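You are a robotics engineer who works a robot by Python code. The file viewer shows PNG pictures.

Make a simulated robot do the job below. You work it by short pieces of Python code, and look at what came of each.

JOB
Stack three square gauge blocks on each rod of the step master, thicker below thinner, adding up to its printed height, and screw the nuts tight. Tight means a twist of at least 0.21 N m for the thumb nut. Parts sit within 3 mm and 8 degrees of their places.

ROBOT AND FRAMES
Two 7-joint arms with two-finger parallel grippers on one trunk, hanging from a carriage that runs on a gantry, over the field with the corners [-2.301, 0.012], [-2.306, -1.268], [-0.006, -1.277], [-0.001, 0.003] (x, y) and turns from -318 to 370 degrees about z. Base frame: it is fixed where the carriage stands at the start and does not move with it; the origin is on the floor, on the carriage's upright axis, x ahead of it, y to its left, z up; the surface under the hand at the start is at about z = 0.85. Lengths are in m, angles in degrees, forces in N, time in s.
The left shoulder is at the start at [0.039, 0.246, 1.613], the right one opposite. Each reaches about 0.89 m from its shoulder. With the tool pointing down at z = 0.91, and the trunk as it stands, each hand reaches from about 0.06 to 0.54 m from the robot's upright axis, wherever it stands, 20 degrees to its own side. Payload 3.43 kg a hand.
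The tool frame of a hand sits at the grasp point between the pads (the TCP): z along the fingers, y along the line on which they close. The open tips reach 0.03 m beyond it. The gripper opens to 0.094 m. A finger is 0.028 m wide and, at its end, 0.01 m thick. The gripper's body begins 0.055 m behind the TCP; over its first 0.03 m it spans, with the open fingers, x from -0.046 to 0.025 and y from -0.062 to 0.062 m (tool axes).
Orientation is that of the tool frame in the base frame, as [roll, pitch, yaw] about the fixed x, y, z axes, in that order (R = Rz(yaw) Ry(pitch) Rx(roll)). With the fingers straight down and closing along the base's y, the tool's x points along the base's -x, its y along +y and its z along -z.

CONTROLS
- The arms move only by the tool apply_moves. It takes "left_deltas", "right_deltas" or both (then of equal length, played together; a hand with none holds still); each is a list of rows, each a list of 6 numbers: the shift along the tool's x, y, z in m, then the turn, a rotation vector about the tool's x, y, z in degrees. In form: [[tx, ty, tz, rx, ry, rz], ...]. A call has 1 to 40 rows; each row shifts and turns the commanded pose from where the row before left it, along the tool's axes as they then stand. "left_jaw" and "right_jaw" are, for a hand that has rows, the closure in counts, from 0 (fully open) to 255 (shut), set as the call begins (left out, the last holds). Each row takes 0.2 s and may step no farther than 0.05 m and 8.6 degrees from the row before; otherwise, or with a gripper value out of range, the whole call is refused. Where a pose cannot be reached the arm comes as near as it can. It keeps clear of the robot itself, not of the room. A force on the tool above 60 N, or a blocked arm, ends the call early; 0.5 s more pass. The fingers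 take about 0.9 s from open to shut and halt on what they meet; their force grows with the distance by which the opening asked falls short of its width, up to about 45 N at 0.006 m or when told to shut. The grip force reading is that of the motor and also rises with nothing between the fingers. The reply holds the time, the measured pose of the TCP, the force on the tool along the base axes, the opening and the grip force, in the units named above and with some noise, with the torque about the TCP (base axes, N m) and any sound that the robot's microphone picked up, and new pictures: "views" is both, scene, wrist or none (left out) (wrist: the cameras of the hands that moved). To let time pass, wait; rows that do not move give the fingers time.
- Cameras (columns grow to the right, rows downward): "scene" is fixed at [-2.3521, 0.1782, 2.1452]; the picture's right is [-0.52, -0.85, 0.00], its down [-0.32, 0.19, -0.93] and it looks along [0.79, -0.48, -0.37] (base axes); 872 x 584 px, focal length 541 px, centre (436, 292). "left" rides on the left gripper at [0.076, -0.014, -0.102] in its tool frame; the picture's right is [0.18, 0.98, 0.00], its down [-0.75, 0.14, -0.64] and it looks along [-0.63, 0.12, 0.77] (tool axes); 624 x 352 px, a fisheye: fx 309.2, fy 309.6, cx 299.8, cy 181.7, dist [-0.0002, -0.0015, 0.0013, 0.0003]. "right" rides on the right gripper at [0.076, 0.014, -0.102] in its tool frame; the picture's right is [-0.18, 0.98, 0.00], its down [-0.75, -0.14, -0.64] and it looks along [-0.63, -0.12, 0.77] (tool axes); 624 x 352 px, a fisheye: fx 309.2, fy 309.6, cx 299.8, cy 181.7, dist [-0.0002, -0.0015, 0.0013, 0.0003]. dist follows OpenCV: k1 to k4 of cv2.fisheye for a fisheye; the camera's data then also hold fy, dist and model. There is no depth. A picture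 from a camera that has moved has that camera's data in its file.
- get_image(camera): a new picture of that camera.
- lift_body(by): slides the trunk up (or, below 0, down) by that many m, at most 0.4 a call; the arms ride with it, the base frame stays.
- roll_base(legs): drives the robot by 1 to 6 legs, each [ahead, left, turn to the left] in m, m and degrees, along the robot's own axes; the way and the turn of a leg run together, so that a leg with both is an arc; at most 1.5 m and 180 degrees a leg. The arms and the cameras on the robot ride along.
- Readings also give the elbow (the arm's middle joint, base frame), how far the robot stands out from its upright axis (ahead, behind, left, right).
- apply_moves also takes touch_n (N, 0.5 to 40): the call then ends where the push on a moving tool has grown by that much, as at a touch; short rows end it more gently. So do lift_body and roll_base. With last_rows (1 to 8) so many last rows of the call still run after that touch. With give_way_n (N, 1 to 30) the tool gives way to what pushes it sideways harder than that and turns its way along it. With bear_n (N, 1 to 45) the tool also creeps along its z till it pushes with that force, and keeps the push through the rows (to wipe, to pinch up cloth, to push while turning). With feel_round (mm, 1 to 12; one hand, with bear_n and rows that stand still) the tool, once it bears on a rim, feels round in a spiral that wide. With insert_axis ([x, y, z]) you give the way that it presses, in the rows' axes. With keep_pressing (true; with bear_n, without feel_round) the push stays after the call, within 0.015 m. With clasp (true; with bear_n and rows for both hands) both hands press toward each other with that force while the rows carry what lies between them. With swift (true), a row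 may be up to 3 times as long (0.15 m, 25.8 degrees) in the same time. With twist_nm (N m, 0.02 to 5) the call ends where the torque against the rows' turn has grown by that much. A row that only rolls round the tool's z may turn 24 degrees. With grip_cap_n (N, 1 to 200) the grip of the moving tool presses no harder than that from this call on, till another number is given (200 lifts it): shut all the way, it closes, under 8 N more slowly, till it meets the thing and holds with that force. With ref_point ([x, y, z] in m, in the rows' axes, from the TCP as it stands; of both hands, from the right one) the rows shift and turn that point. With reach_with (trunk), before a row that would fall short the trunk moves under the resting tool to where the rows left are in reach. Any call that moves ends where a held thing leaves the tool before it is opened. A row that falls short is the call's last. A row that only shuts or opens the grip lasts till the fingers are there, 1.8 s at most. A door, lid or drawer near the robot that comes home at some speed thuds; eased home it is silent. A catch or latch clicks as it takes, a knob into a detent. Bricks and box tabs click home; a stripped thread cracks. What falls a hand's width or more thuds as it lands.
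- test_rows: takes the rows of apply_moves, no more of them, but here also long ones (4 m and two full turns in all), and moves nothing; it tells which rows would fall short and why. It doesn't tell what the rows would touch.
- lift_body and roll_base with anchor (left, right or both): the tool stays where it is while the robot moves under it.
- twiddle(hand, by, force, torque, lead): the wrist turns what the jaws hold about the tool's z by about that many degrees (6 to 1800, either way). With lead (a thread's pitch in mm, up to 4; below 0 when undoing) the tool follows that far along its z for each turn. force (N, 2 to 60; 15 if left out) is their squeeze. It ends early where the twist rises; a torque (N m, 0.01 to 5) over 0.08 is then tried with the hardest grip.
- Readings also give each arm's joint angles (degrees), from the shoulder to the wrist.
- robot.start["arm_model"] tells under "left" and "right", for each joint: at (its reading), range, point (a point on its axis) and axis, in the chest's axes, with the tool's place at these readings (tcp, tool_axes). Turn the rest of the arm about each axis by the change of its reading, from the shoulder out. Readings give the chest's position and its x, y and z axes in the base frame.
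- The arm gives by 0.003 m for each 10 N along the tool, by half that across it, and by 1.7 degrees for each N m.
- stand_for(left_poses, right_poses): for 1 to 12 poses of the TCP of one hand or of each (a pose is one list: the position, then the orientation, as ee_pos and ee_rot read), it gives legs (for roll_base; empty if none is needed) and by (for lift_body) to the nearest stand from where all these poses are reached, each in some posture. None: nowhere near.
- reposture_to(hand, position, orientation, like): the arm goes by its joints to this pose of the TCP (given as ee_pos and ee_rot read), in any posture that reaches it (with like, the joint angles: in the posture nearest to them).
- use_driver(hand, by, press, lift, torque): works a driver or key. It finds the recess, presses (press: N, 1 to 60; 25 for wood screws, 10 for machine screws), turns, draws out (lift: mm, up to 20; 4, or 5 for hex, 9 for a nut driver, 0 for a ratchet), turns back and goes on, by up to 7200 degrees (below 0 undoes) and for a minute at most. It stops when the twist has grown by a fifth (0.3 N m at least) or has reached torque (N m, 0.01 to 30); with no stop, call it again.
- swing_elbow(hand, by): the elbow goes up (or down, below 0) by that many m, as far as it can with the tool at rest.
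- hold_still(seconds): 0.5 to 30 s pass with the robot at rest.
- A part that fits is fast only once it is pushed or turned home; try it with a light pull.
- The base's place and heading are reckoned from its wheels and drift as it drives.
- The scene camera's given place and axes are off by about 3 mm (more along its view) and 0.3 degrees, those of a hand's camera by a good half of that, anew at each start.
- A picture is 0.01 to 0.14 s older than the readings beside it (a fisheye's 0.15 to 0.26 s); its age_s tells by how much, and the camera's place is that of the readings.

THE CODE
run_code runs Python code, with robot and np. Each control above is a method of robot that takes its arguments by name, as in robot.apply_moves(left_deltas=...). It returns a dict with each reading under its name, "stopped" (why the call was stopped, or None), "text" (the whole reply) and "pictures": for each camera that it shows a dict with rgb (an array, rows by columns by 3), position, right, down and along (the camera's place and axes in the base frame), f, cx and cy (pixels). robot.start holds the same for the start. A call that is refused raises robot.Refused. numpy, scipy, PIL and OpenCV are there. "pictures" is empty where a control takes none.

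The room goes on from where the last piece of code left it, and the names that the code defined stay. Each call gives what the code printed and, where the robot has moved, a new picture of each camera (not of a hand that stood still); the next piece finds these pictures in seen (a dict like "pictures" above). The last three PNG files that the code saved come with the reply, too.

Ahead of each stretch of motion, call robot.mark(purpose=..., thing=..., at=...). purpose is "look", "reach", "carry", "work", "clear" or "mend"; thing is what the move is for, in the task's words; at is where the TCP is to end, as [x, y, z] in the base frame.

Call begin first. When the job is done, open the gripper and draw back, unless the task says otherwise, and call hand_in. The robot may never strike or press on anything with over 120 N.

Request:
begin()

```text
The code runs in /workdir/runs/start0.
t: 0.0
left_ee_pos: [0.2725, 0.2806, 1.1367]
left_ee_rot: [179.9, 0.1, 180.0]
left_wrist_force: [0.2, 0.2, 0.3]
left_torque: [0.02, 0.0, 0.01]
left_grip_width: 0.0941
left_finger_force: 0.0
left_joint angles: [-26.5, -3.1, 6.9, 126.4, 1.8, -99.7, -9.3]
left_elbow: [-0.0857, 0.2332, 1.2932]
right_ee_pos: [0.4639, 0.0136, 1.1763]
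right_ee_rot: [-179.9, 0.0, -180.0]
right_wrist_force: [-0.5, -0.5, -0.2]
right_torque: [-0.03, -0.03, 0.0]
right_grip_width: 0.094
right_finger_force: 0.0
right_joint angles: [17.6, -8.3, -34.2, 85.6, 12.3, -105.1, 23.0]
right_elbow: [0.1635, -0.1803, 1.3022]
trunk travel left (down, up): [-0.766, 0.015]
robot x, y, heading: [0.0008, -0.0004, 0.3]
stands out: [0.515, 0.149, 0.343, 0.311]
chest position: [-0.001, -0.0004, 1.6136]
chest axes: [[1.0, 0.0, 0.0], [0.0, 1.0, 0.0], [0.0, 0.0, 1.0]]
at 0 s; pictures: scene, right, left
```

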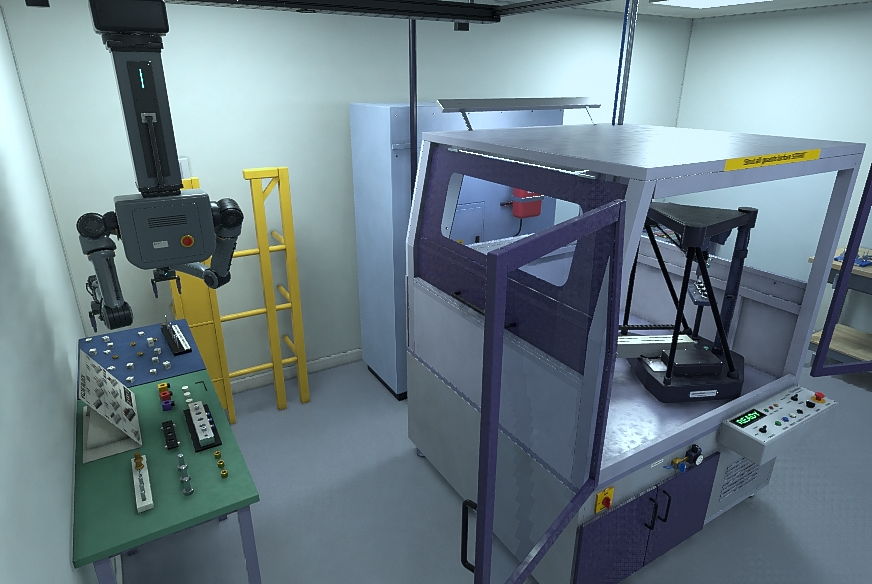

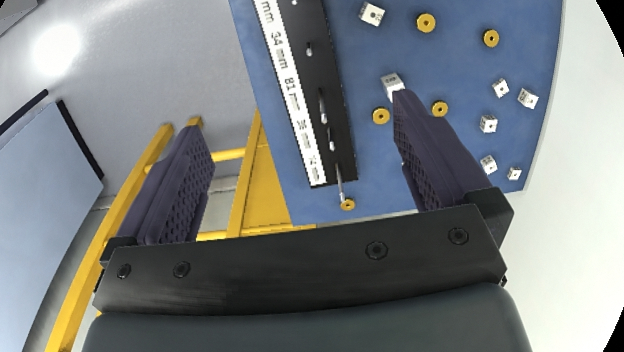

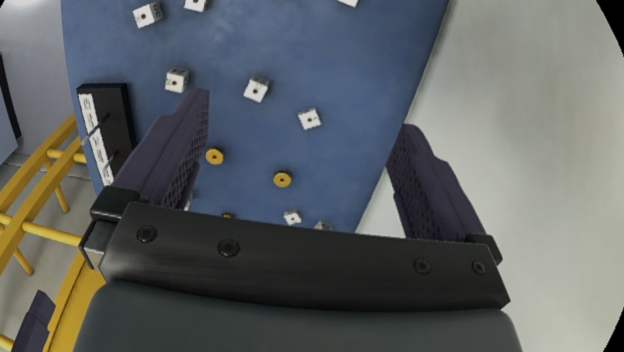

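```python
from PIL import Image
import cv2, os, json
print(os.getcwd())
S=robot.start
print({k:(v if k not in('pictures','text','arm_model') else '...') for k,v in S.items()})
print(S['arm_model'])
for k,p in S['pictures'].items():
    print(k,{a:(b if a!='rgb' else b.shape) for a,b in p.items()})
def save(p,name,box=None,s=3):
    im=Image.fromarray(p['rgb'] if isinstance(p,dict) else p)
    if box: im=im.crop(box)
    im=im.resize((int(im.width*s),int(im.height*s)),Image.LANCZOS)
    im.save(name)
save(S['pictures']['scene'],'a.png',(60,280,260,440),6)
save(S['pictures']['right'],'b.png',(220,0,580,240),4)
save(S['pictures']['left'],'c.png',(50,0,450,250),3.5)
```

```text
/workdir/runs/start0
{'stopped': None, 'text': '...', 't': 0.0, 'left_ee_pos': [0.2725, 0.2806, 1.1367], 'left_ee_rot': [179.9, 0.1, 180.0], 'left_wrist_force': [0.2, 0.2, 0.3], 'left_torque': [0.02, 0.0, 0.01], 'left_grip_width': 0.0941, 'left_finger_force': 0.0, 'left_joint angles': [-26.5, -3.1, 6.9, 126.4, 1.8, -99.7, -9.3], 'left_elbow': [-0.0857, 0.2332, 1.2932], 'right_ee_pos': [0.4639, 0.0136, 1.1763], 'right_ee_rot': [-179.9, 0.0, -180.0], 'right_wrist_force': [-0.5, -0.5, -0.2], 'right_torque': [-0.03, -0.03, 0.0], 'right_grip_width': 0.094, 'right_finger_force': 0.0, 'right_joint angles': [17.6, -8.3, -34.2, 85.6, 12.3, -105.1, 23.0], 'right_elbow': [0.1635, -0.1803, 1.3022], 'trunk travel left (down, up)': [-0.766, 0.015], 'robot x, y, heading': [0.0008, -0.0004, 0.3], 'stands out': [0.515, 0.149, 0.343, 0.311], 'chest position': [-0.001, -0.0004, 1.6136], 'chest axes': [[1.0, 0.0, 0.0], [0.0, 1.0, 0.0], [0.0, 0.0, 1.0]], 'pictures': '...', 'arm_model': '...'}
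{'left': {'at': [-26.52, -3.11, 6.89, 126.37, 1.79, -99.69, -9.31], 'range': [[-66.0, 170.0], [-23.0, 147.0], [-147.0, 147.0], [2.0, 144.0], [-84.0, 84.0], [-115.0, 115.0], [-172.0, 172.0]], 'point': [[0.04, 0.1732, 0.0], [0.04, 0.2462, 0.0], [-0.0053, 0.2407, -0.0908], [-0.0834, 0.2315, -0.3167], [0.1985, 0.2688, -0.2999], [0.2745, 0.2812, -0.2868], [0.2745, 0.2812, -0.3418]], 'axis': [[0.0, -1.0, 0.0], [0.8948, 0.0, -0.4465], [0.4458, 0.0543, 0.8935], [0.1313, -0.9913, -0.0053], [-0.1661, -0.0273, 0.9857], [0.1618, -0.9868, -0.0001], [0.0, -0.0001, 1.0]], 'slides': [False, False, False, False, False, False, False], 'tcp': [0.2745, 0.2812, -0.4768], 'tool_axes': [[-1.0, 0.0001, 0.0], [0.0001, 1.0, 0.0001], [0.0, 0.0001, -1.0]]}, 'right': {'at': [17.62, -8.34, -34.15, 85.58, 12.32, -105.09, 22.99], 'range': [[-66.0, 170.0], [-23.0, 147.0], [-147.0, 147.0], [2.0, 144.0], [-84.0, 84.0], [-115.0, 115.0], [-172.0, 172.0]], 'point': [[0.04, -0.1732, 0.0], [0.04, -0.2462, 0.0], [0.0704, -0.2314, -0.0958], [0.1654, -0.1797, -0.3092], [0.395, -0.0166, -0.2674], [0.4645, 0.0129, -0.247], [0.4645, 0.0129, -0.302]], 'axis': [[0.0, -1.0, 0.0], [-0.9531, 0.0, -0.3027], [0.2995, 0.145, -0.943], [0.5714, -0.8188, 0.0556], [0.2397, 0.1018, -0.9655], [0.3907, -0.9205, 0.0], [0.0, 0.0, -1.0]], 'slides': [False, False, False, False, False, False, False], 'tcp': [0.4645, 0.0129, -0.437], 'tool_axes': [[-1.0, -0.0001, 0.0], [-0.0001, 1.0, 0.0], [0.0, 0.0, -1.0]]}}
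scene {'position': array([-2.3521,  0.1782,  2.1452]), 'right': array([-0.5195, -0.8545,  0.    ]), 'down': array([-0.3155,  0.1918, -0.9293]), 'along': array([ 0.7941, -0.4828, -0.3693]), 'f': 541.3, 'cx': 436.0, 'cy': 292.0, 'age_s': 0.039, 'rgb': (584, 872, 3)}
right {'position': array([0.3855, 0.0274, 1.2786]), 'right': array([ 1.848e-01,  9.828e-01, -5.000e-04]), 'down': array([ 0.754 , -0.1415,  0.6414]), 'along': array([ 0.6303, -0.1189, -0.7672]), 'f': 309.2, 'cx': 299.8, 'cy': 181.7, 'fy': 309.6, 'dist': array([-0.0002, -0.0015,  0.0013,  0.0003]), 'model': 'fisheye', 'age_s': 0.209, 'rgb': (352, 624, 3)}
left {'position': array([0.1962, 0.2664, 1.2387]), 'right': array([-1.841e-01,  9.829e-01,  1.000e-04]), 'down': array([0.7534, 0.1411, 0.6422]), 'along': array([ 0.6313,  0.1184, -0.7665]), 'f': 309.2, 'cx': 299.8, 'cy': 181.7, 'fy': 309.6, 'dist': array([-0.0002, -0.0015,  0.0013,  0.0003]), 'model': 'fisheye', 'age_s': 0.226, 'rgb': (352, 624, 3)}
at 0 s; pictures: a.png, b.png, c.png
```

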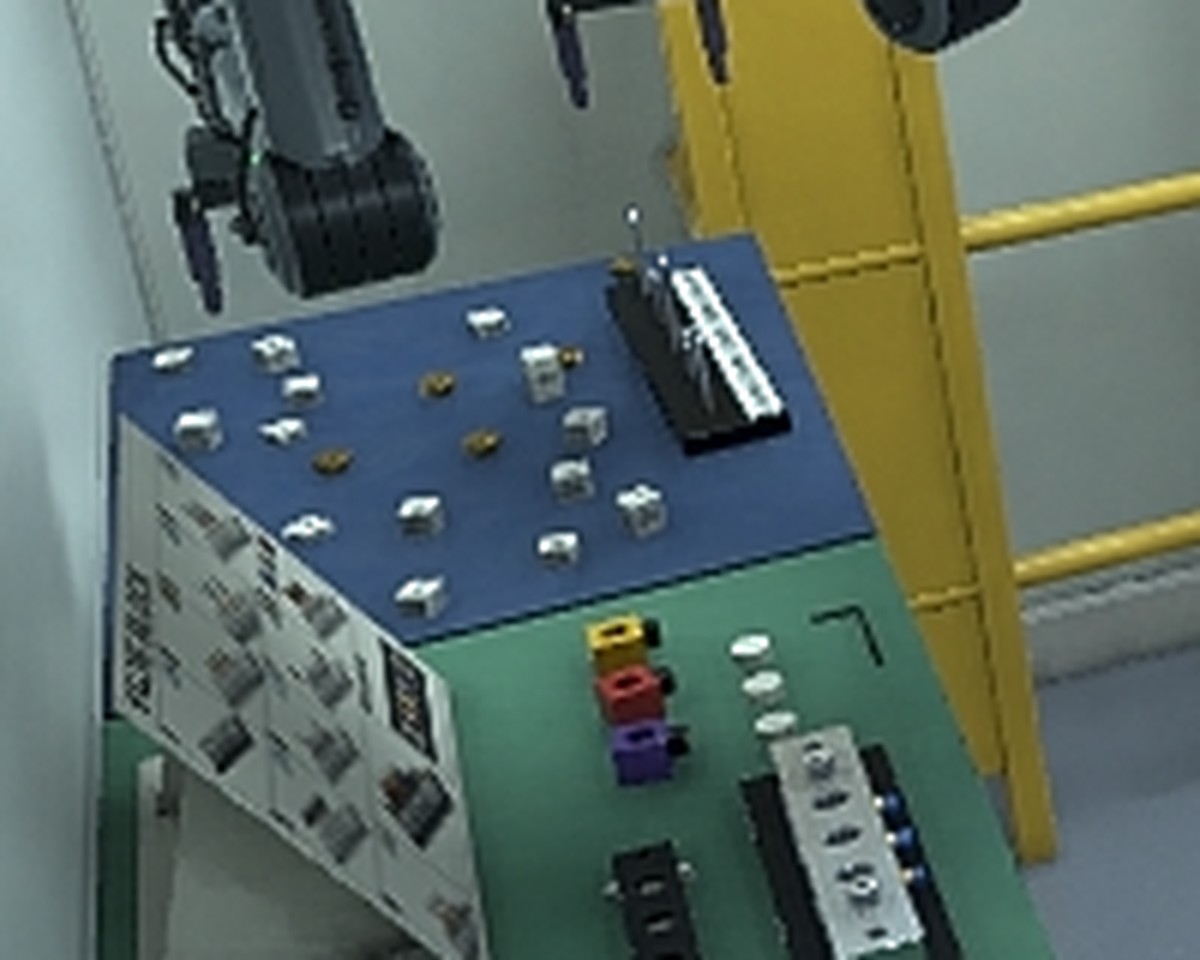

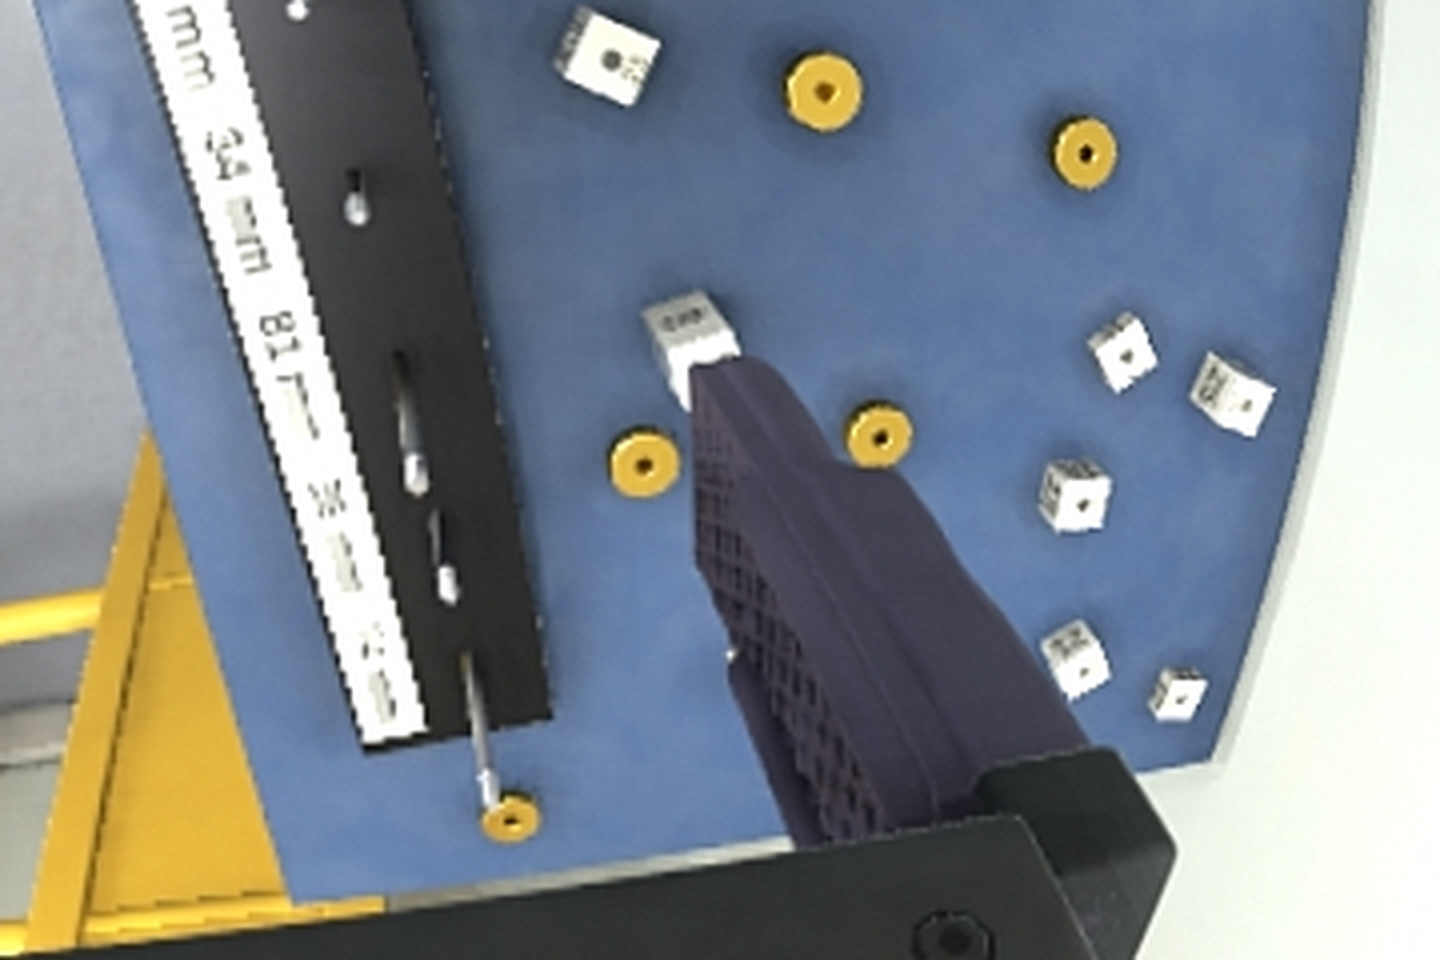

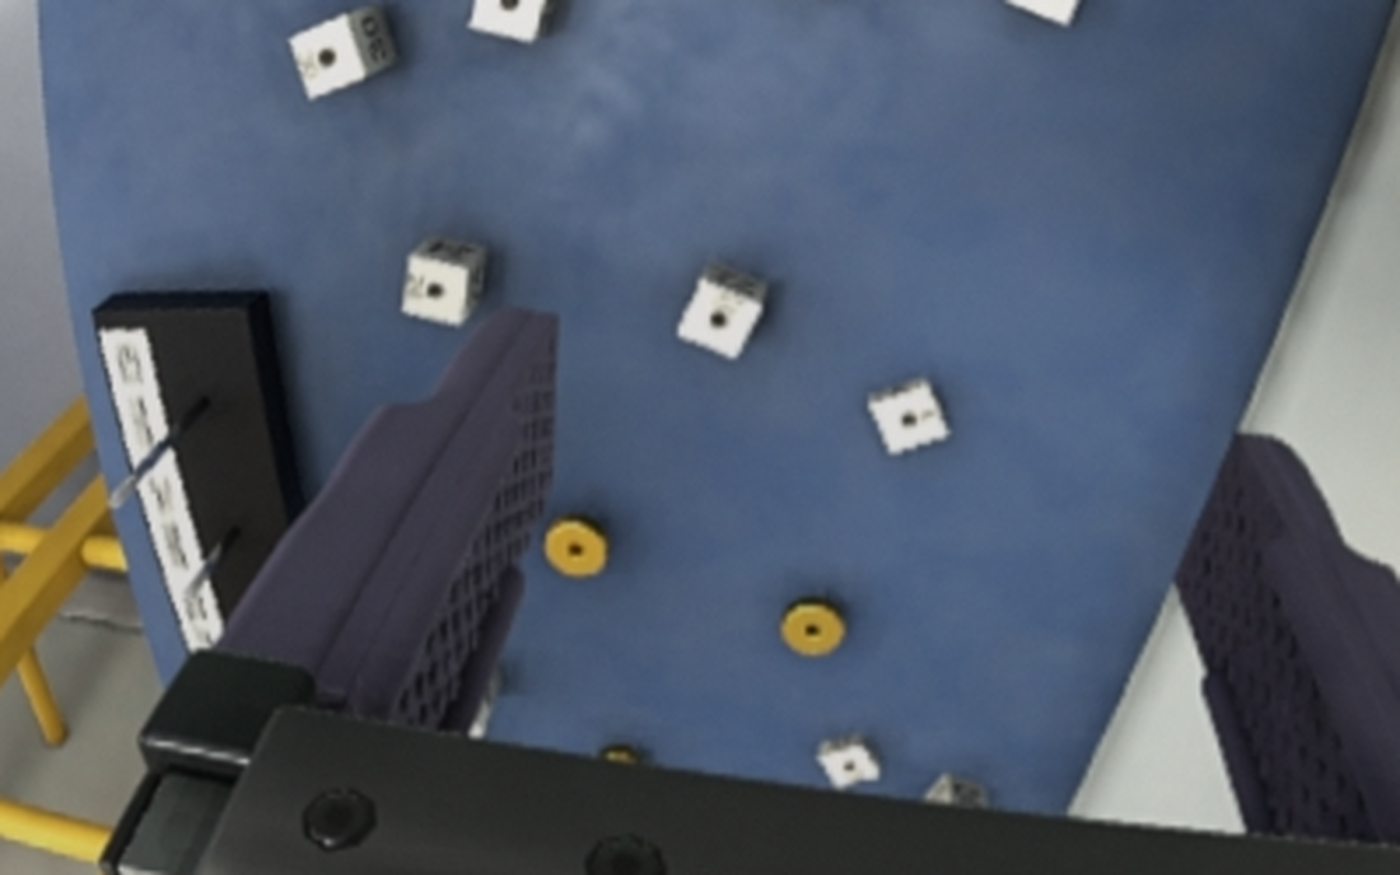

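```python
from scipy.spatial.transform import Rotation as Rot
def camR(p): return np.array([p['right'],p['down'],p['along']],float)
def proj(p,P):
    P=np.asarray(P,float); q=(P-np.array(p['position']))@camR(p).T
    if p.get('model')=='fisheye':
        r=np.hypot(q[...,0],q[...,1]); th=np.arctan2(r,q[...,2]); k=p['dist']
        td=th*(1+k[0]*th**2+k[1]*th**4+k[2]*th**6+k[3]*th**8)
        s=td/np.maximum(r,1e-12)
        return np.stack([p['cx']+p['f']*q[...,0]*s,p['cy']+p['fy']*q[...,1]*s],-1)
    return np.stack([p['cx']+p['f']*q[...,0]/q[...,2],p['cy']+p['f']*q[...,1]/q[...,2]],-1)
def ray(p,uv):
    uv=np.asarray(uv,float)
    if p.get('model')=='fisheye':
        a=(uv[...,0]-p['cx'])/p['f']; b=(uv[...,1]-p['cy'])/p['fy']; td=np.hypot(a,b); th=td.copy(); k=p['dist']
        for _ in range(8): th=td/(1+k[0]*th**2+k[1]*th**4+k[2]*th**6+k[3]*th**8)
        s=np.sin(th)/np.maximum(td,1e-12); d=np.stack([a*s,b*s,np.cos(th)],-1)
    else:
        d=np.stack([(uv[...,0]-p['cx'])/p['f'],(uv[...,1]-p['cy'])/p['f'],np.ones(uv.shape[:-1])],-1)
    d=d@camR(p); return d/np.linalg.norm(d,axis=-1,keepdims=True)
def onz(p,uv,z):
    d=ray(p,uv); o=np.array(p['position']); return o+d*((z-o[2])/d[...,2])[...,None]
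def tri(obs):
    A=np.zeros((3,3));b=np.zeros(3)
    for p,uv in obs:
        d=ray(p,uv);M=np.eye(3)-np.outer(d,d);A+=M;b+=M@np.array(p['position'])
    X=np.linalg.solve(A,b); return X,[np.round(proj(p,X)-uv,1) for p,uv in obs]
def grab(cam,n=6):
    ps=[]
    for i in range(n):
        r=robot.get_image(camera=cam); ps.append(r['pictures'][cam])
    p=dict(ps[-1]); p['rgb']=np.mean([q['rgb'].astype(float) for q in ps],0).round().astype(np.uint8)
    for k in('position','right','down','along'): p[k]=np.mean([q[k] for q in ps],0)
    return p
def ortho(p,x0,x1,y0,y1,z,res=0.0005,grid=0.05):
    # picture: up=+x, left=+y
    xs=np.arange(x1,x0,-res); ys=np.arange(y1,y0,-res)
    X,Y=np.meshgrid(xs,ys,indexing='ij'); uv=proj(p,np.stack([X,Y,np.full_like(X,z)],-1)).astype(np.float32)
    im=cv2.remap(p['rgb'],uv[...,0],uv[...,1],cv2.INTER_CUBIC)
    if grid:
        for x in np.arange(np.ceil(x0/grid)*grid,x1,grid):
            r=int(round((x1-x)/res)); cv2.line(im,(0,r),(12,r),(255,0,0),1); cv2.putText(im,'%.3f'%x,(14,r+4),0,0.4,(255,0,0),1)
        for y in np.arange(np.ceil(y0/grid)*grid,y1,grid):
            c=int(round((y1-y)/res)); cv2.line(im,(c,0),(c,12),(255,0,0),1); cv2.putText(im,'%.3f'%y,(c-15,24),0,0.4,(255,0,0),1)
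    return im
r=robot.get_image(camera='right'); print(r.keys(), r['text'])
R0=grab('right',10);L0=grab('left',10);S0=grab('scene',10)
print(tri([(R0,(426,22.7)),(L0,(214.5,156.7))]))
print(tri([(R0,(491.3,38)),(L0,(282,179.6))]))
print(tri([(R0,(426,22.7)),(L0,(214.5,156.7)),(S0,(140.3,353.5))]))
save(ortho(R0,0.1,0.8,-0.15,0.5,0.855,0.0006),'a.png',s=1)
save(ortho(L0,0.1,0.8,-0.15,0.5,0.855,0.0006),'b.png',s=1)
save(ortho(S0,0.0,0.8,-0.15,0.5,0.855,0.0007),'c.png',s=1)
```

```text
dict_keys(['stopped', 'text', 'taken', 'pictures']) taken
(array([0.48193873, 0.18648748, 0.86035704]), [array([0.4, 0.4]), array([-0.2, -0.4])])
(array([0.50752948, 0.29576527, 0.86094111]), [array([0.3, 0.3]), array([-0.2, -0.4])])
(array([0.48393105, 0.18947166, 0.85442143]), [array([0.9, 0.8]), array([ 2.4, -1.4]), array([ 0.9, -0.5])])
at 0 s; pictures: a.png, b.png, c.png
```

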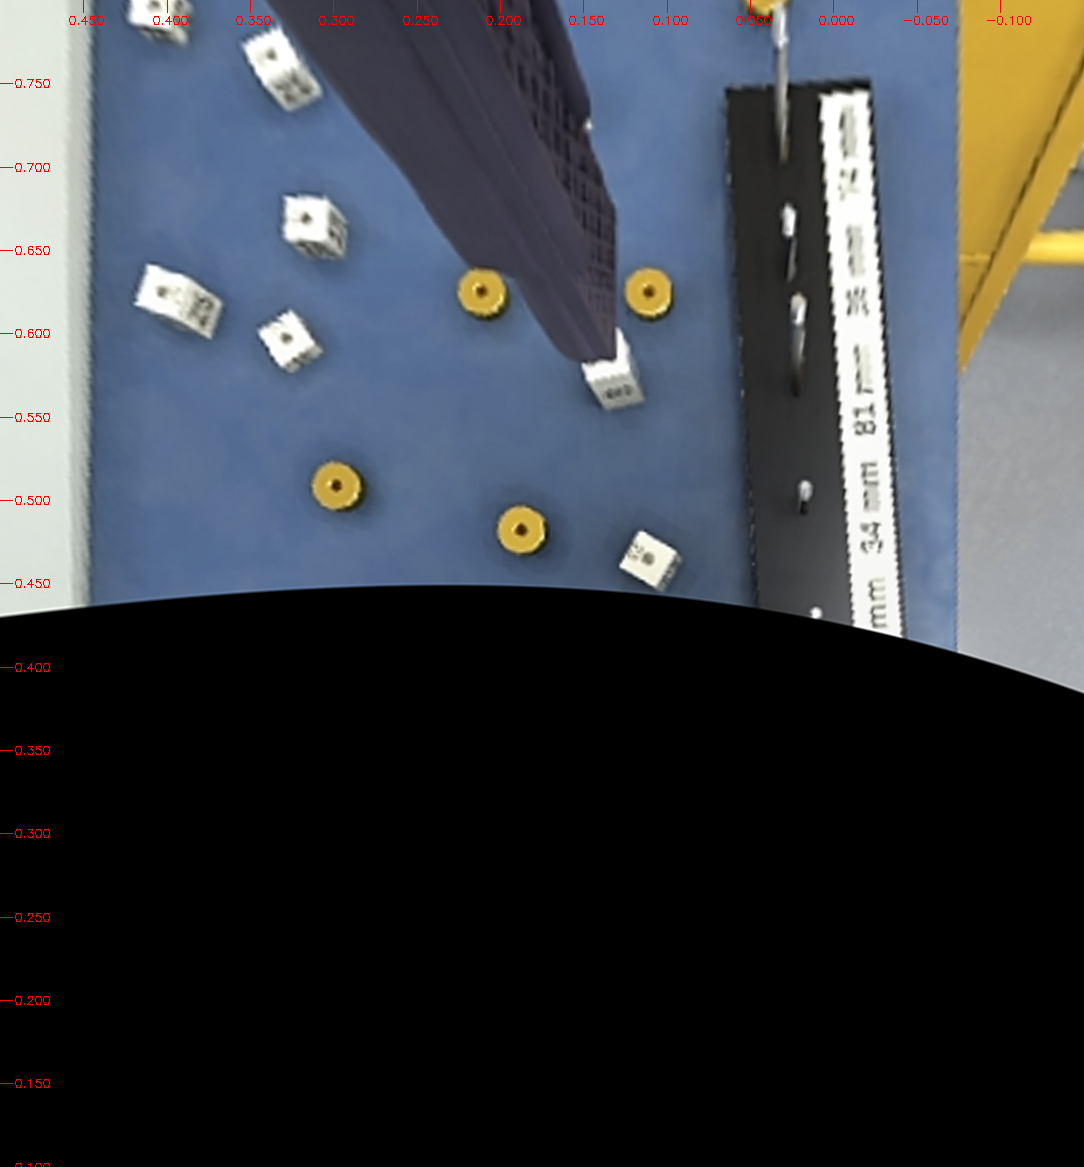

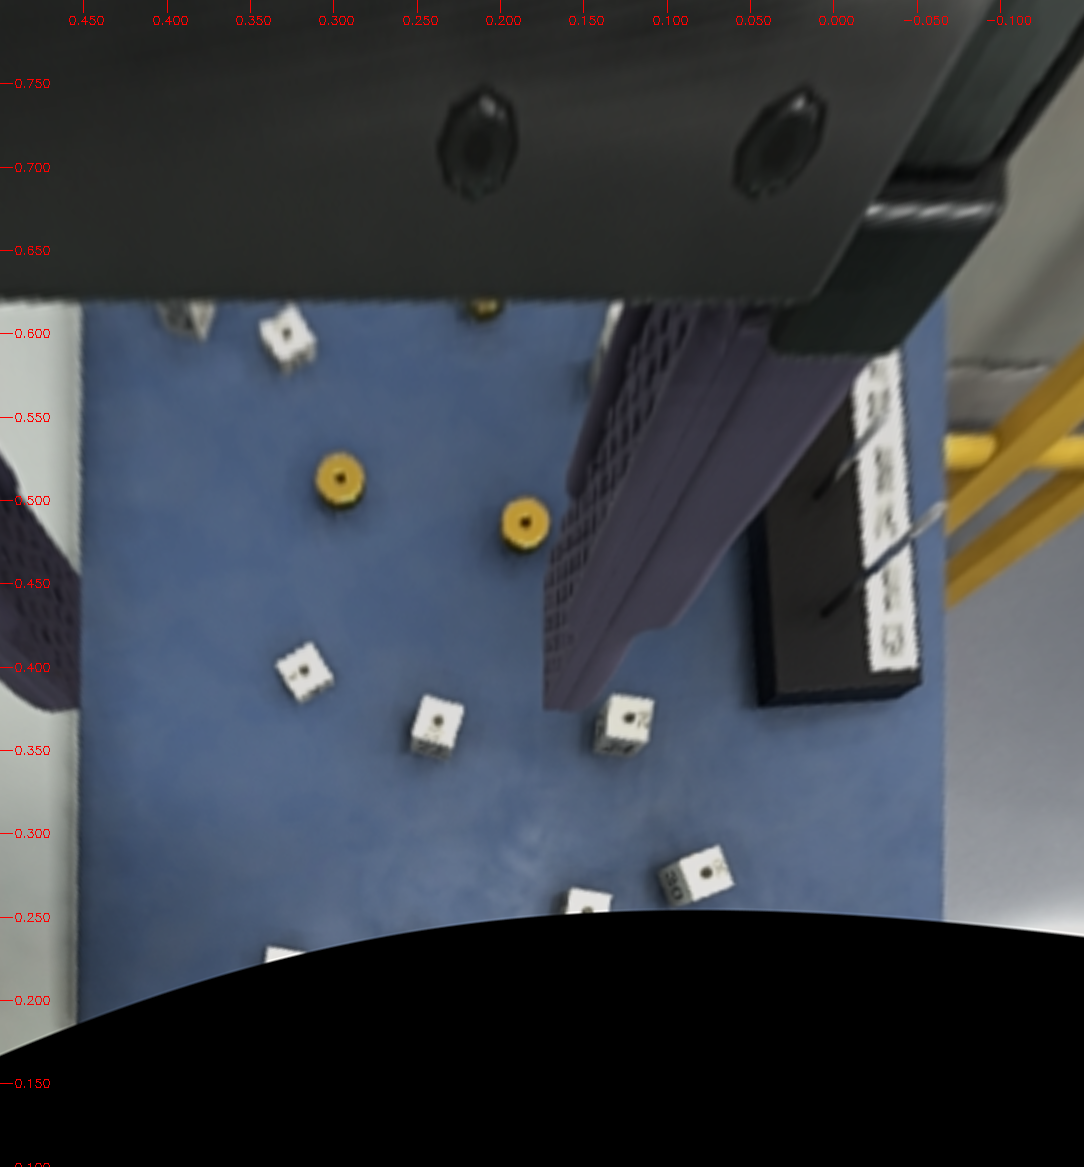

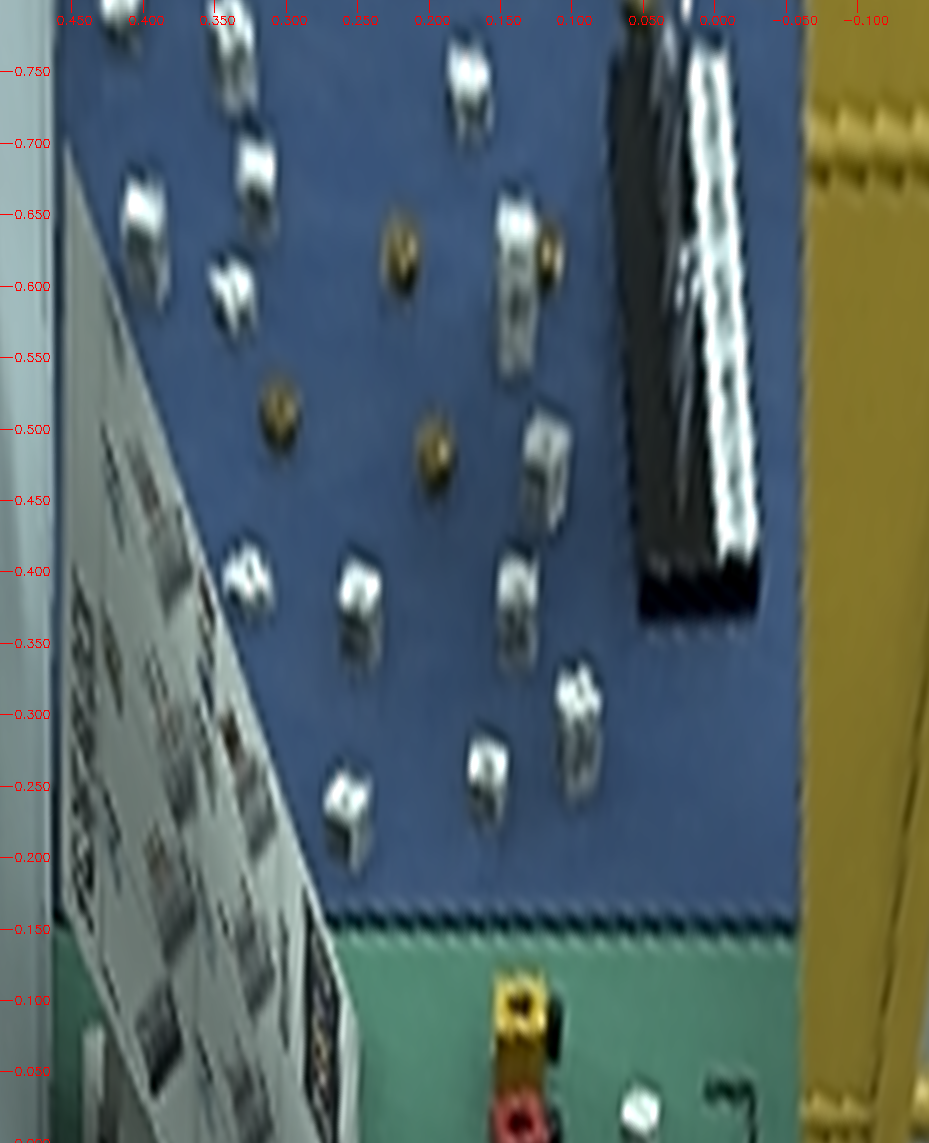

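```python
save(S0,'a.png',(0,0,420,584),2.4)
save(R0,'b.png',(0,0,624,352),2.4)
for uv in [(165,128),(197,120)]: print('rack foot R',onz(R0,uv,0))
for uv in [(232,422),(282,408),(305,402),(250,393),(350,362),(310,372)]: print('floor S',uv,onz(S0,uv,0))
for uv in [(79,339),(185,319),(259,497),(73,563),(82,461),(138,447)]: print('table S',uv,onz(S0,uv,0.85))
AM=S['arm_model']
def fk(side,q,allpts=False):
    m=AM[side]; R=np.eye(3); t=np.zeros(3); pts=[]
    for i in range(7):
        a=np.array(m['axis'][i]); a/=np.linalg.norm(a); p=np.array(m['point'][i])
        pts.append(R@p+t)
        Ri=Rot.from_rotvec(a*np.radians(q[i]-m['at'][i])).as_matrix()
        t=R@(p-Ri@p)+t; R=R@Ri
    P=R@np.array(m['tcp'])+t; A=R@np.array(m['tool_axes']).T
    return (P,A,np.array(pts)) if allpts else (P,A)
print(fk('left',AM['left']['at']))
```

```text
rack foot R [ 0.96473954 -0.77300984  0.        ]
rack foot R [ 0.96306444 -0.58715317  0.        ]
floor S (232, 422) [ 0.95762332 -0.23709716  0.        ]
floor S (282, 408) [ 0.94726892 -0.57124329  0.        ]
floor S (305, 402) [ 0.93676189 -0.7327927   0.        ]
floor S (250, 393) [ 1.25978622 -0.42813481  0.        ]
floor S (350, 362) [ 1.31107942 -1.2340501   0.        ]
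floor S (310, 372) [ 1.32481607 -0.90383037  0.        ]
table S (79, 339) [0.8408691  0.45859254 0.85      ]
table S (185, 319) [ 0.82395507 -0.06174473  0.85      ]
table S (259, 497) [-0.83558047 -0.05659674  0.85      ]
table S (73, 563) [-0.82414157  0.46726788  0.85      ]
table S (82, 461) [-0.31859108  0.44513848  0.85      ]
table S (138, 447) [-0.33458993  0.2649262   0.85      ]
(array([ 0.2745,  0.2812, -0.4768]), array([[-1.e+00,  1.e-04,  0.e+00],
       [ 1.e-04,  1.e+00,  1.e-04],
       [ 0.e+00,  1.e-04, -1.e+00]]))
at 0 s; pictures: a.png, b.png
```

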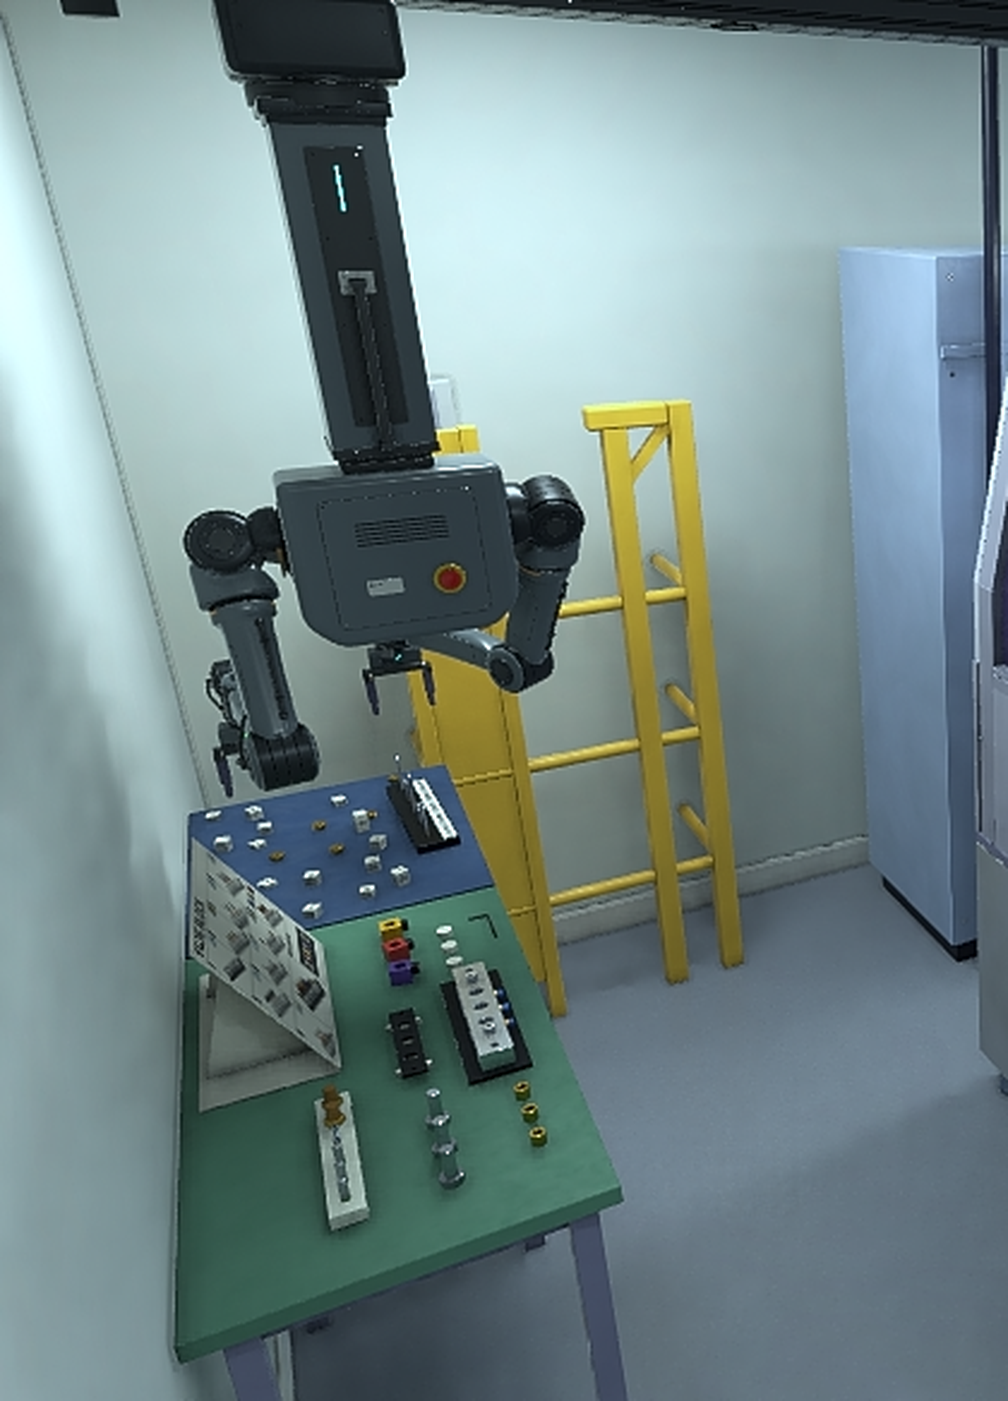

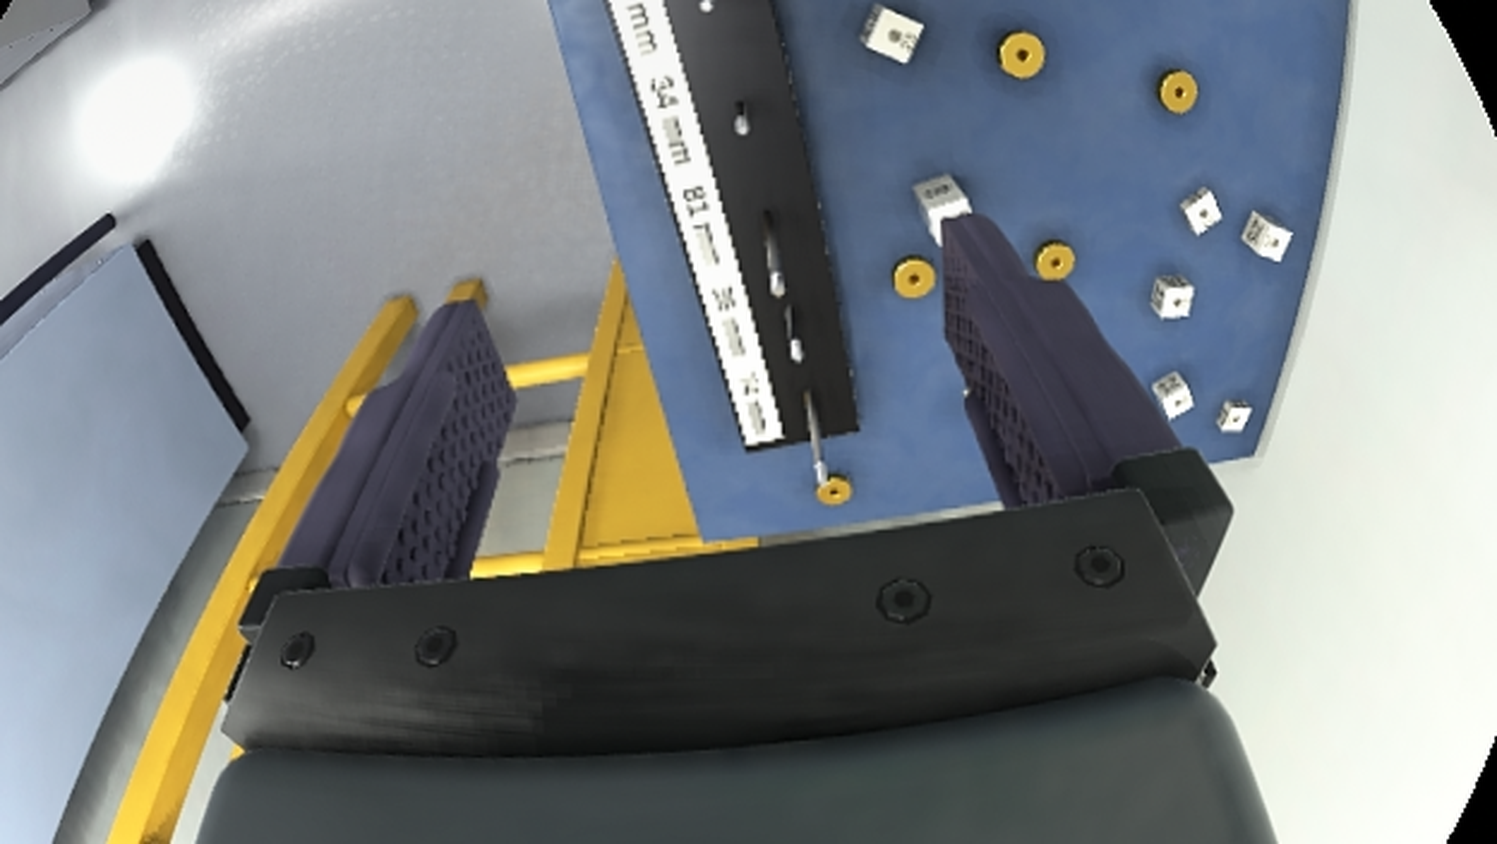

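```python
def onx(p,uv,x):
    d=ray(p,uv); o=np.array(p['position']); return o+d*((x-o[0])/d[0])
def ony(p,uv,y):
    d=ray(p,uv); o=np.array(p['position']); return o+d*((y-o[1])/d[1])
for uv in [(207/2.4,805/2.4),(100/2.4,378/2.4),(5/2.4,15/2.4)]: print('corner',onx(S0,uv,1.33))
print('sign near top',onx(S0,(191/2.4,955/2.4),-0.33),'far top',ony(S0,(195/2.4,838/2.4),0.45),'far bottom',onz(S0,(326/2.4,926/2.4),0.85))
print('chest bottom',onx(S0,(400/2.4,645/2.4),-0.1))
from scipy.optimize import least_squares
def Rz(a): return Rot.from_euler('z',a,degrees=True).as_matrix()
RD=np.diag([-1.,1,-1])
def Rt(yaw): return Rz(yaw)@RD   # yaw 0 = start orientation
def ik(side,P,A,head,H,q0=None):
    Pc=Rz(-head)@(np.array(P)-[0,0,H]); Ac=Rz(-head)@A
    rg=np.array(AM[side]['range'],float)
    q0=np.array(AM[side]['at'] if q0 is None else q0,float)
    def f(q):
        p,a=fk(side,q); return np.r_[(p-Pc)*1000,Rot.from_matrix(a@Ac.T).as_rotvec()*300,(q-rg.mean(1))/(rg[:,1]-rg[:,0])*0.5]
    s=least_squares(f,np.clip(q0,rg[:,0]+5,rg[:,1]-5),bounds=(rg[:,0]+4,rg[:,1]-4),max_nfev=60)
    e=np.linalg.norm(s.fun[:6]); el=Rz(head)@fk(side,s.x,True)[2][3]+[0,0,H]
    return s.x,e,el
T=[(0.79,0.40,0.885),(0.78,0.04,0.885),(0.70,0.03,1.02),(0.42,0.01,1.02),(0.21,0.255,0.885),(0.22,0.33,0.885),(0.25,0.15,0.885),(0.27,0.09,0.885),(0.25,0.15,1.0)]
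for head in(-30,-45,-60,-75):
  for H in(1.25,1.32,1.4):
    out=[ik('left',P,Rt(0),head,H,[20,30,0,80,0,-80,0]) for P in T]
    print(head,H,[round(o[1],1) for o in out])
```

```text
corner [1.33       0.46058292 0.66551246]
corner [1.33       0.44911442 1.73785174]
corner [1.33       0.44807819 2.46946393]
sign near top [-0.33        0.39909607  1.10794697] far top [0.7188712  0.45       0.84166853] far bottom [0.15698694 0.23752361 0.85      ]
chest bottom [-0.1         0.03906372  1.44941095]
-30 1.25 [np.float64(0.0), np.float64(0.0), np.float64(71.7), np.float64(127.8), np.float64(92.0), np.float64(58.4), np.float64(81.7), np.float64(57.4), np.float64(182.9)]
-30 1.32 [np.float64(5.2), np.float64(0.0), np.float64(31.4), np.float64(82.1), np.float64(30.7), np.float64(1.8), np.float64(23.3), np.float64(0.7), np.float64(119.7)]
-30 1.4 [np.float64(32.8), np.float64(13.7), np.float64(0.0), np.float64(31.2), np.float64(26.2), np.float64(24.1), np.float64(0.0), np.float64(0.0), np.float64(53.5)]
-45 1.25 [np.float64(0.0), np.float64(0.0), np.float64(99.5), np.float64(138.1), np.float64(87.7), np.float64(60.5), np.float64(105.5), np.float64(88.8), np.float64(204.7)]
-45 1.32 [np.float64(0.0), np.float64(0.0), np.float64(56.9), np.float64(80.1), np.float64(51.0), np.float64(44.8), np.float64(39.4), np.float64(28.4), np.float64(143.8)]
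-45 1.4 [np.float64(13.3), np.float64(0.0), np.float64(5.7), np.float64(23.0), np.float64(65.3), np.float64(64.9), np.float64(22.3), np.float64(0.0), np.float64(73.0)]
-60 1.25 [np.float64(0.0), np.float64(0.0), np.float64(113.2), np.float64(157.1), np.float64(110.6), np.float64(111.1), np.float64(107.6), np.float64(108.9), np.float64(202.2)]
-60 1.32 [np.float64(0.0), np.float64(0.0), np.float64(69.7), np.float64(95.2), np.float64(95.1), np.float64(108.8), np.float64(56.2), np.float64(42.0), np.float64(142.1)]
-60 1.4 [np.float64(11.5), np.float64(0.0), np.float64(18.2), np.float64(23.0), np.float64(110.9), np.float64(0.0), np.float64(56.3), np.float64(2.1), np.float64(80.8)]
-75 1.25 [np.float64(0.0), np.float64(7.3), np.float64(118.0), np.float64(170.1), np.float64(167.7), np.float64(188.0), np.float64(119.3), np.float64(111.7), np.float64(202.3)]
-75 1.32 [np.float64(0.2), np.float64(0.0), np.float64(74.1), np.float64(107.9), np.float64(155.1), np.float64(177.2), np.float64(89.4), np.float64(62.6), np.float64(147.9)]
-75 1.4 [np.float64(27.8), np.float64(0.0), np.float64(22.5), np.float64(35.5), np.float64(160.1), np.float64(0.0), np.float64(95.1), np.float64(62.6), np.float64(102.8)]
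at 0 s; pictures: none, as the robot has not moved
```

```python
r=robot.stand_for(left_poses=[list(P)+[180,0,180] for P in T]); print(r)
r=robot.stand_for(left_poses=[list(P)+[180,0,180] for P in T[:4]]); print(r)
r=robot.stand_for(left_poses=[list(P)+[180,0,180] for P in T[2:]]); print(r)
```

```text
{'stopped': None, 'text': 'legs: None\nby: None', 'legs': None, 'by': None, 'pictures': {}}
{'stopped': None, 'text': 'legs: None\nby: None', 'legs': None, 'by': None, 'pictures': {}}
{'stopped': None, 'text': 'legs: [[0.0, 0.0, -60.0]]\nby: -0.1', 'legs': [[0.0, 0.0, -60.0]], 'by': -0.1, 'pictures': {}}
at 0 s; pictures: scene
```

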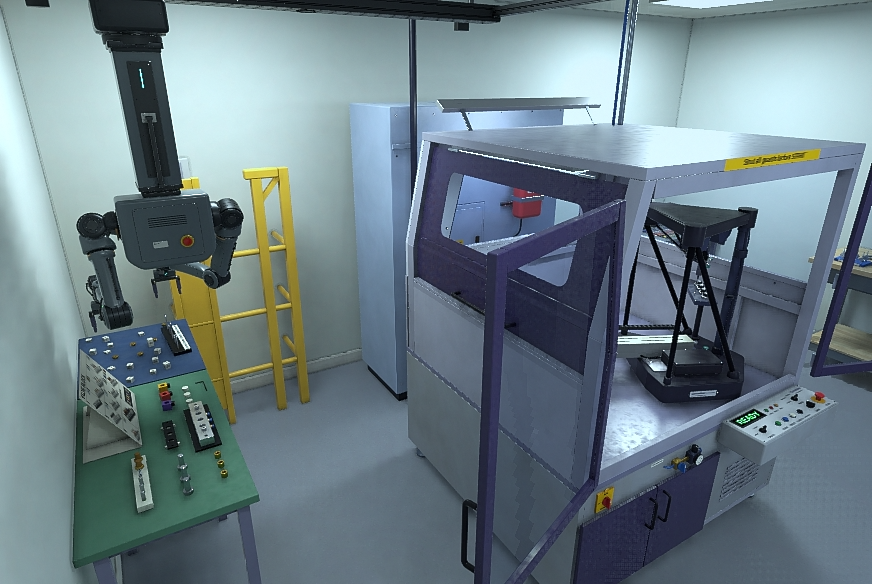

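```python
def rv(a,ang): return Rot.from_rotvec(np.outer(np.radians(ang),a/np.linalg.norm(a))).as_matrix()
def fkN(side,Q):
    m=AM[side]; N=len(Q); R=np.tile(np.eye(3),(N,1,1)); t=np.zeros((N,3)); pts=[];ax=[]
    for i in range(7):
        a=np.array(m['axis'][i]); p=np.array(m['point'][i]); pts.append(R@p+t); ax.append(R@a)
        Ri=rv(a,Q[:,i]-m['at'][i]); t=np.einsum('nij,nj->ni',R,p-Ri@p)+t; R=R@Ri
    return R@np.array(m['tcp'])+t,R@np.array(m['tool_axes']).T,np.stack(pts,1),np.stack(ax,1)
rng=np.random.default_rng(0)
def sample(side,N=600000,mg=4):
    rg=np.array(AM[side]['range'],float); Q=np.zeros((N,7))
    Q[:,:4]=rng.uniform(rg[:4,0]+mg,rg[:4,1]-mg,(N,4))
    P,A,pts,ax=fkN(side,Q)
    a5,a6=ax[:,4],ax[:,5]; b=np.cross(a5,a6)
    Q[:,4]=np.degrees(np.arctan(-a6[:,2]/b[:,2]))
    P,A,pts,ax=fkN(side,Q); z=A[:,:,2]; d=np.array([0,0,-1.])
    Q[:,5]=np.degrees(np.arctan2(np.einsum('ni,ni->n',np.cross(z,d),ax[:,5]),z@d))
    ok=(abs(Q[:,4])<84-mg)&(abs(Q[:,5])<115-mg); Q=Q[ok]
    P,A,pts,ax=fkN(side,Q); return Q,P,A,pts
Qs,Ps,As,PTs=sample('left',1500000)
k=(Ps[:,2]<-0.2)&(Qs[:,5]<0); Qs,Ps,As,PTs=Qs[k],Ps[k],As[k],PTs[k]; print(len(Qs))
try:
    import matplotlib; matplotlib.use('Agg'); import matplotlib.pyplot as plt
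    fig,axs=plt.subplots(2,4,figsize=(18,10))
    for a,dz in zip(axs.ravel(),[-0.3,-0.35,-0.4,-0.45,-0.5,-0.55,-0.6,-0.7]):
        k=abs(Ps[:,2]-dz)<0.006
        a.scatter(-Ps[k,1],Ps[k,0],c=Qs[k,4],s=3,cmap='jet',vmin=-80,vmax=80); a.set_title(str(dz)); a.set_xlim(-1,0.4); a.set_ylim(-0.4,0.9); a.set_aspect(1); a.grid()
    plt.tight_layout(); plt.savefig('a.png',dpi=80)
except Exception as e:
    print(e)
    ims=[]
    for dz in [-0.3,-0.35,-0.4,-0.45,-0.5,-0.55,-0.6,-0.7]:
        k=np.where(abs(Ps[:,2]-dz)<0.006)[0]; im=np.full((390,420,3),255,np.uint8)
        for g in np.arange(-1,1,0.2):
            cv2.line(im,(int((1-g)*300),0),(int((1-g)*300),390),(200,200,200)); cv2.line(im,(0,int((0.9-g)*300)),(420,int((0.9-g)*300)),(200,200,200))
        for i in k:
            c=(255,0,0) if Qs[i,4]>30 else (0,0,255) if Qs[i,4]<-30 else (0,160,0)
            cv2.circle(im,(int((1-Ps[i,1])*300),int((0.9-Ps[i,0])*300)),1,c,-1)
        cv2.circle(im,(300,270),5,(0,0,0),-1); cv2.putText(im,str(dz),(5,15),0,0.6,(0,0,0)); ims.append(im)
    save(np.vstack([np.hstack(ims[:4]),np.hstack(ims[4:])]),'a.png',s=1)
```

```text
351887
No module named 'matplotlib'
at 0 s; pictures: a.png
```

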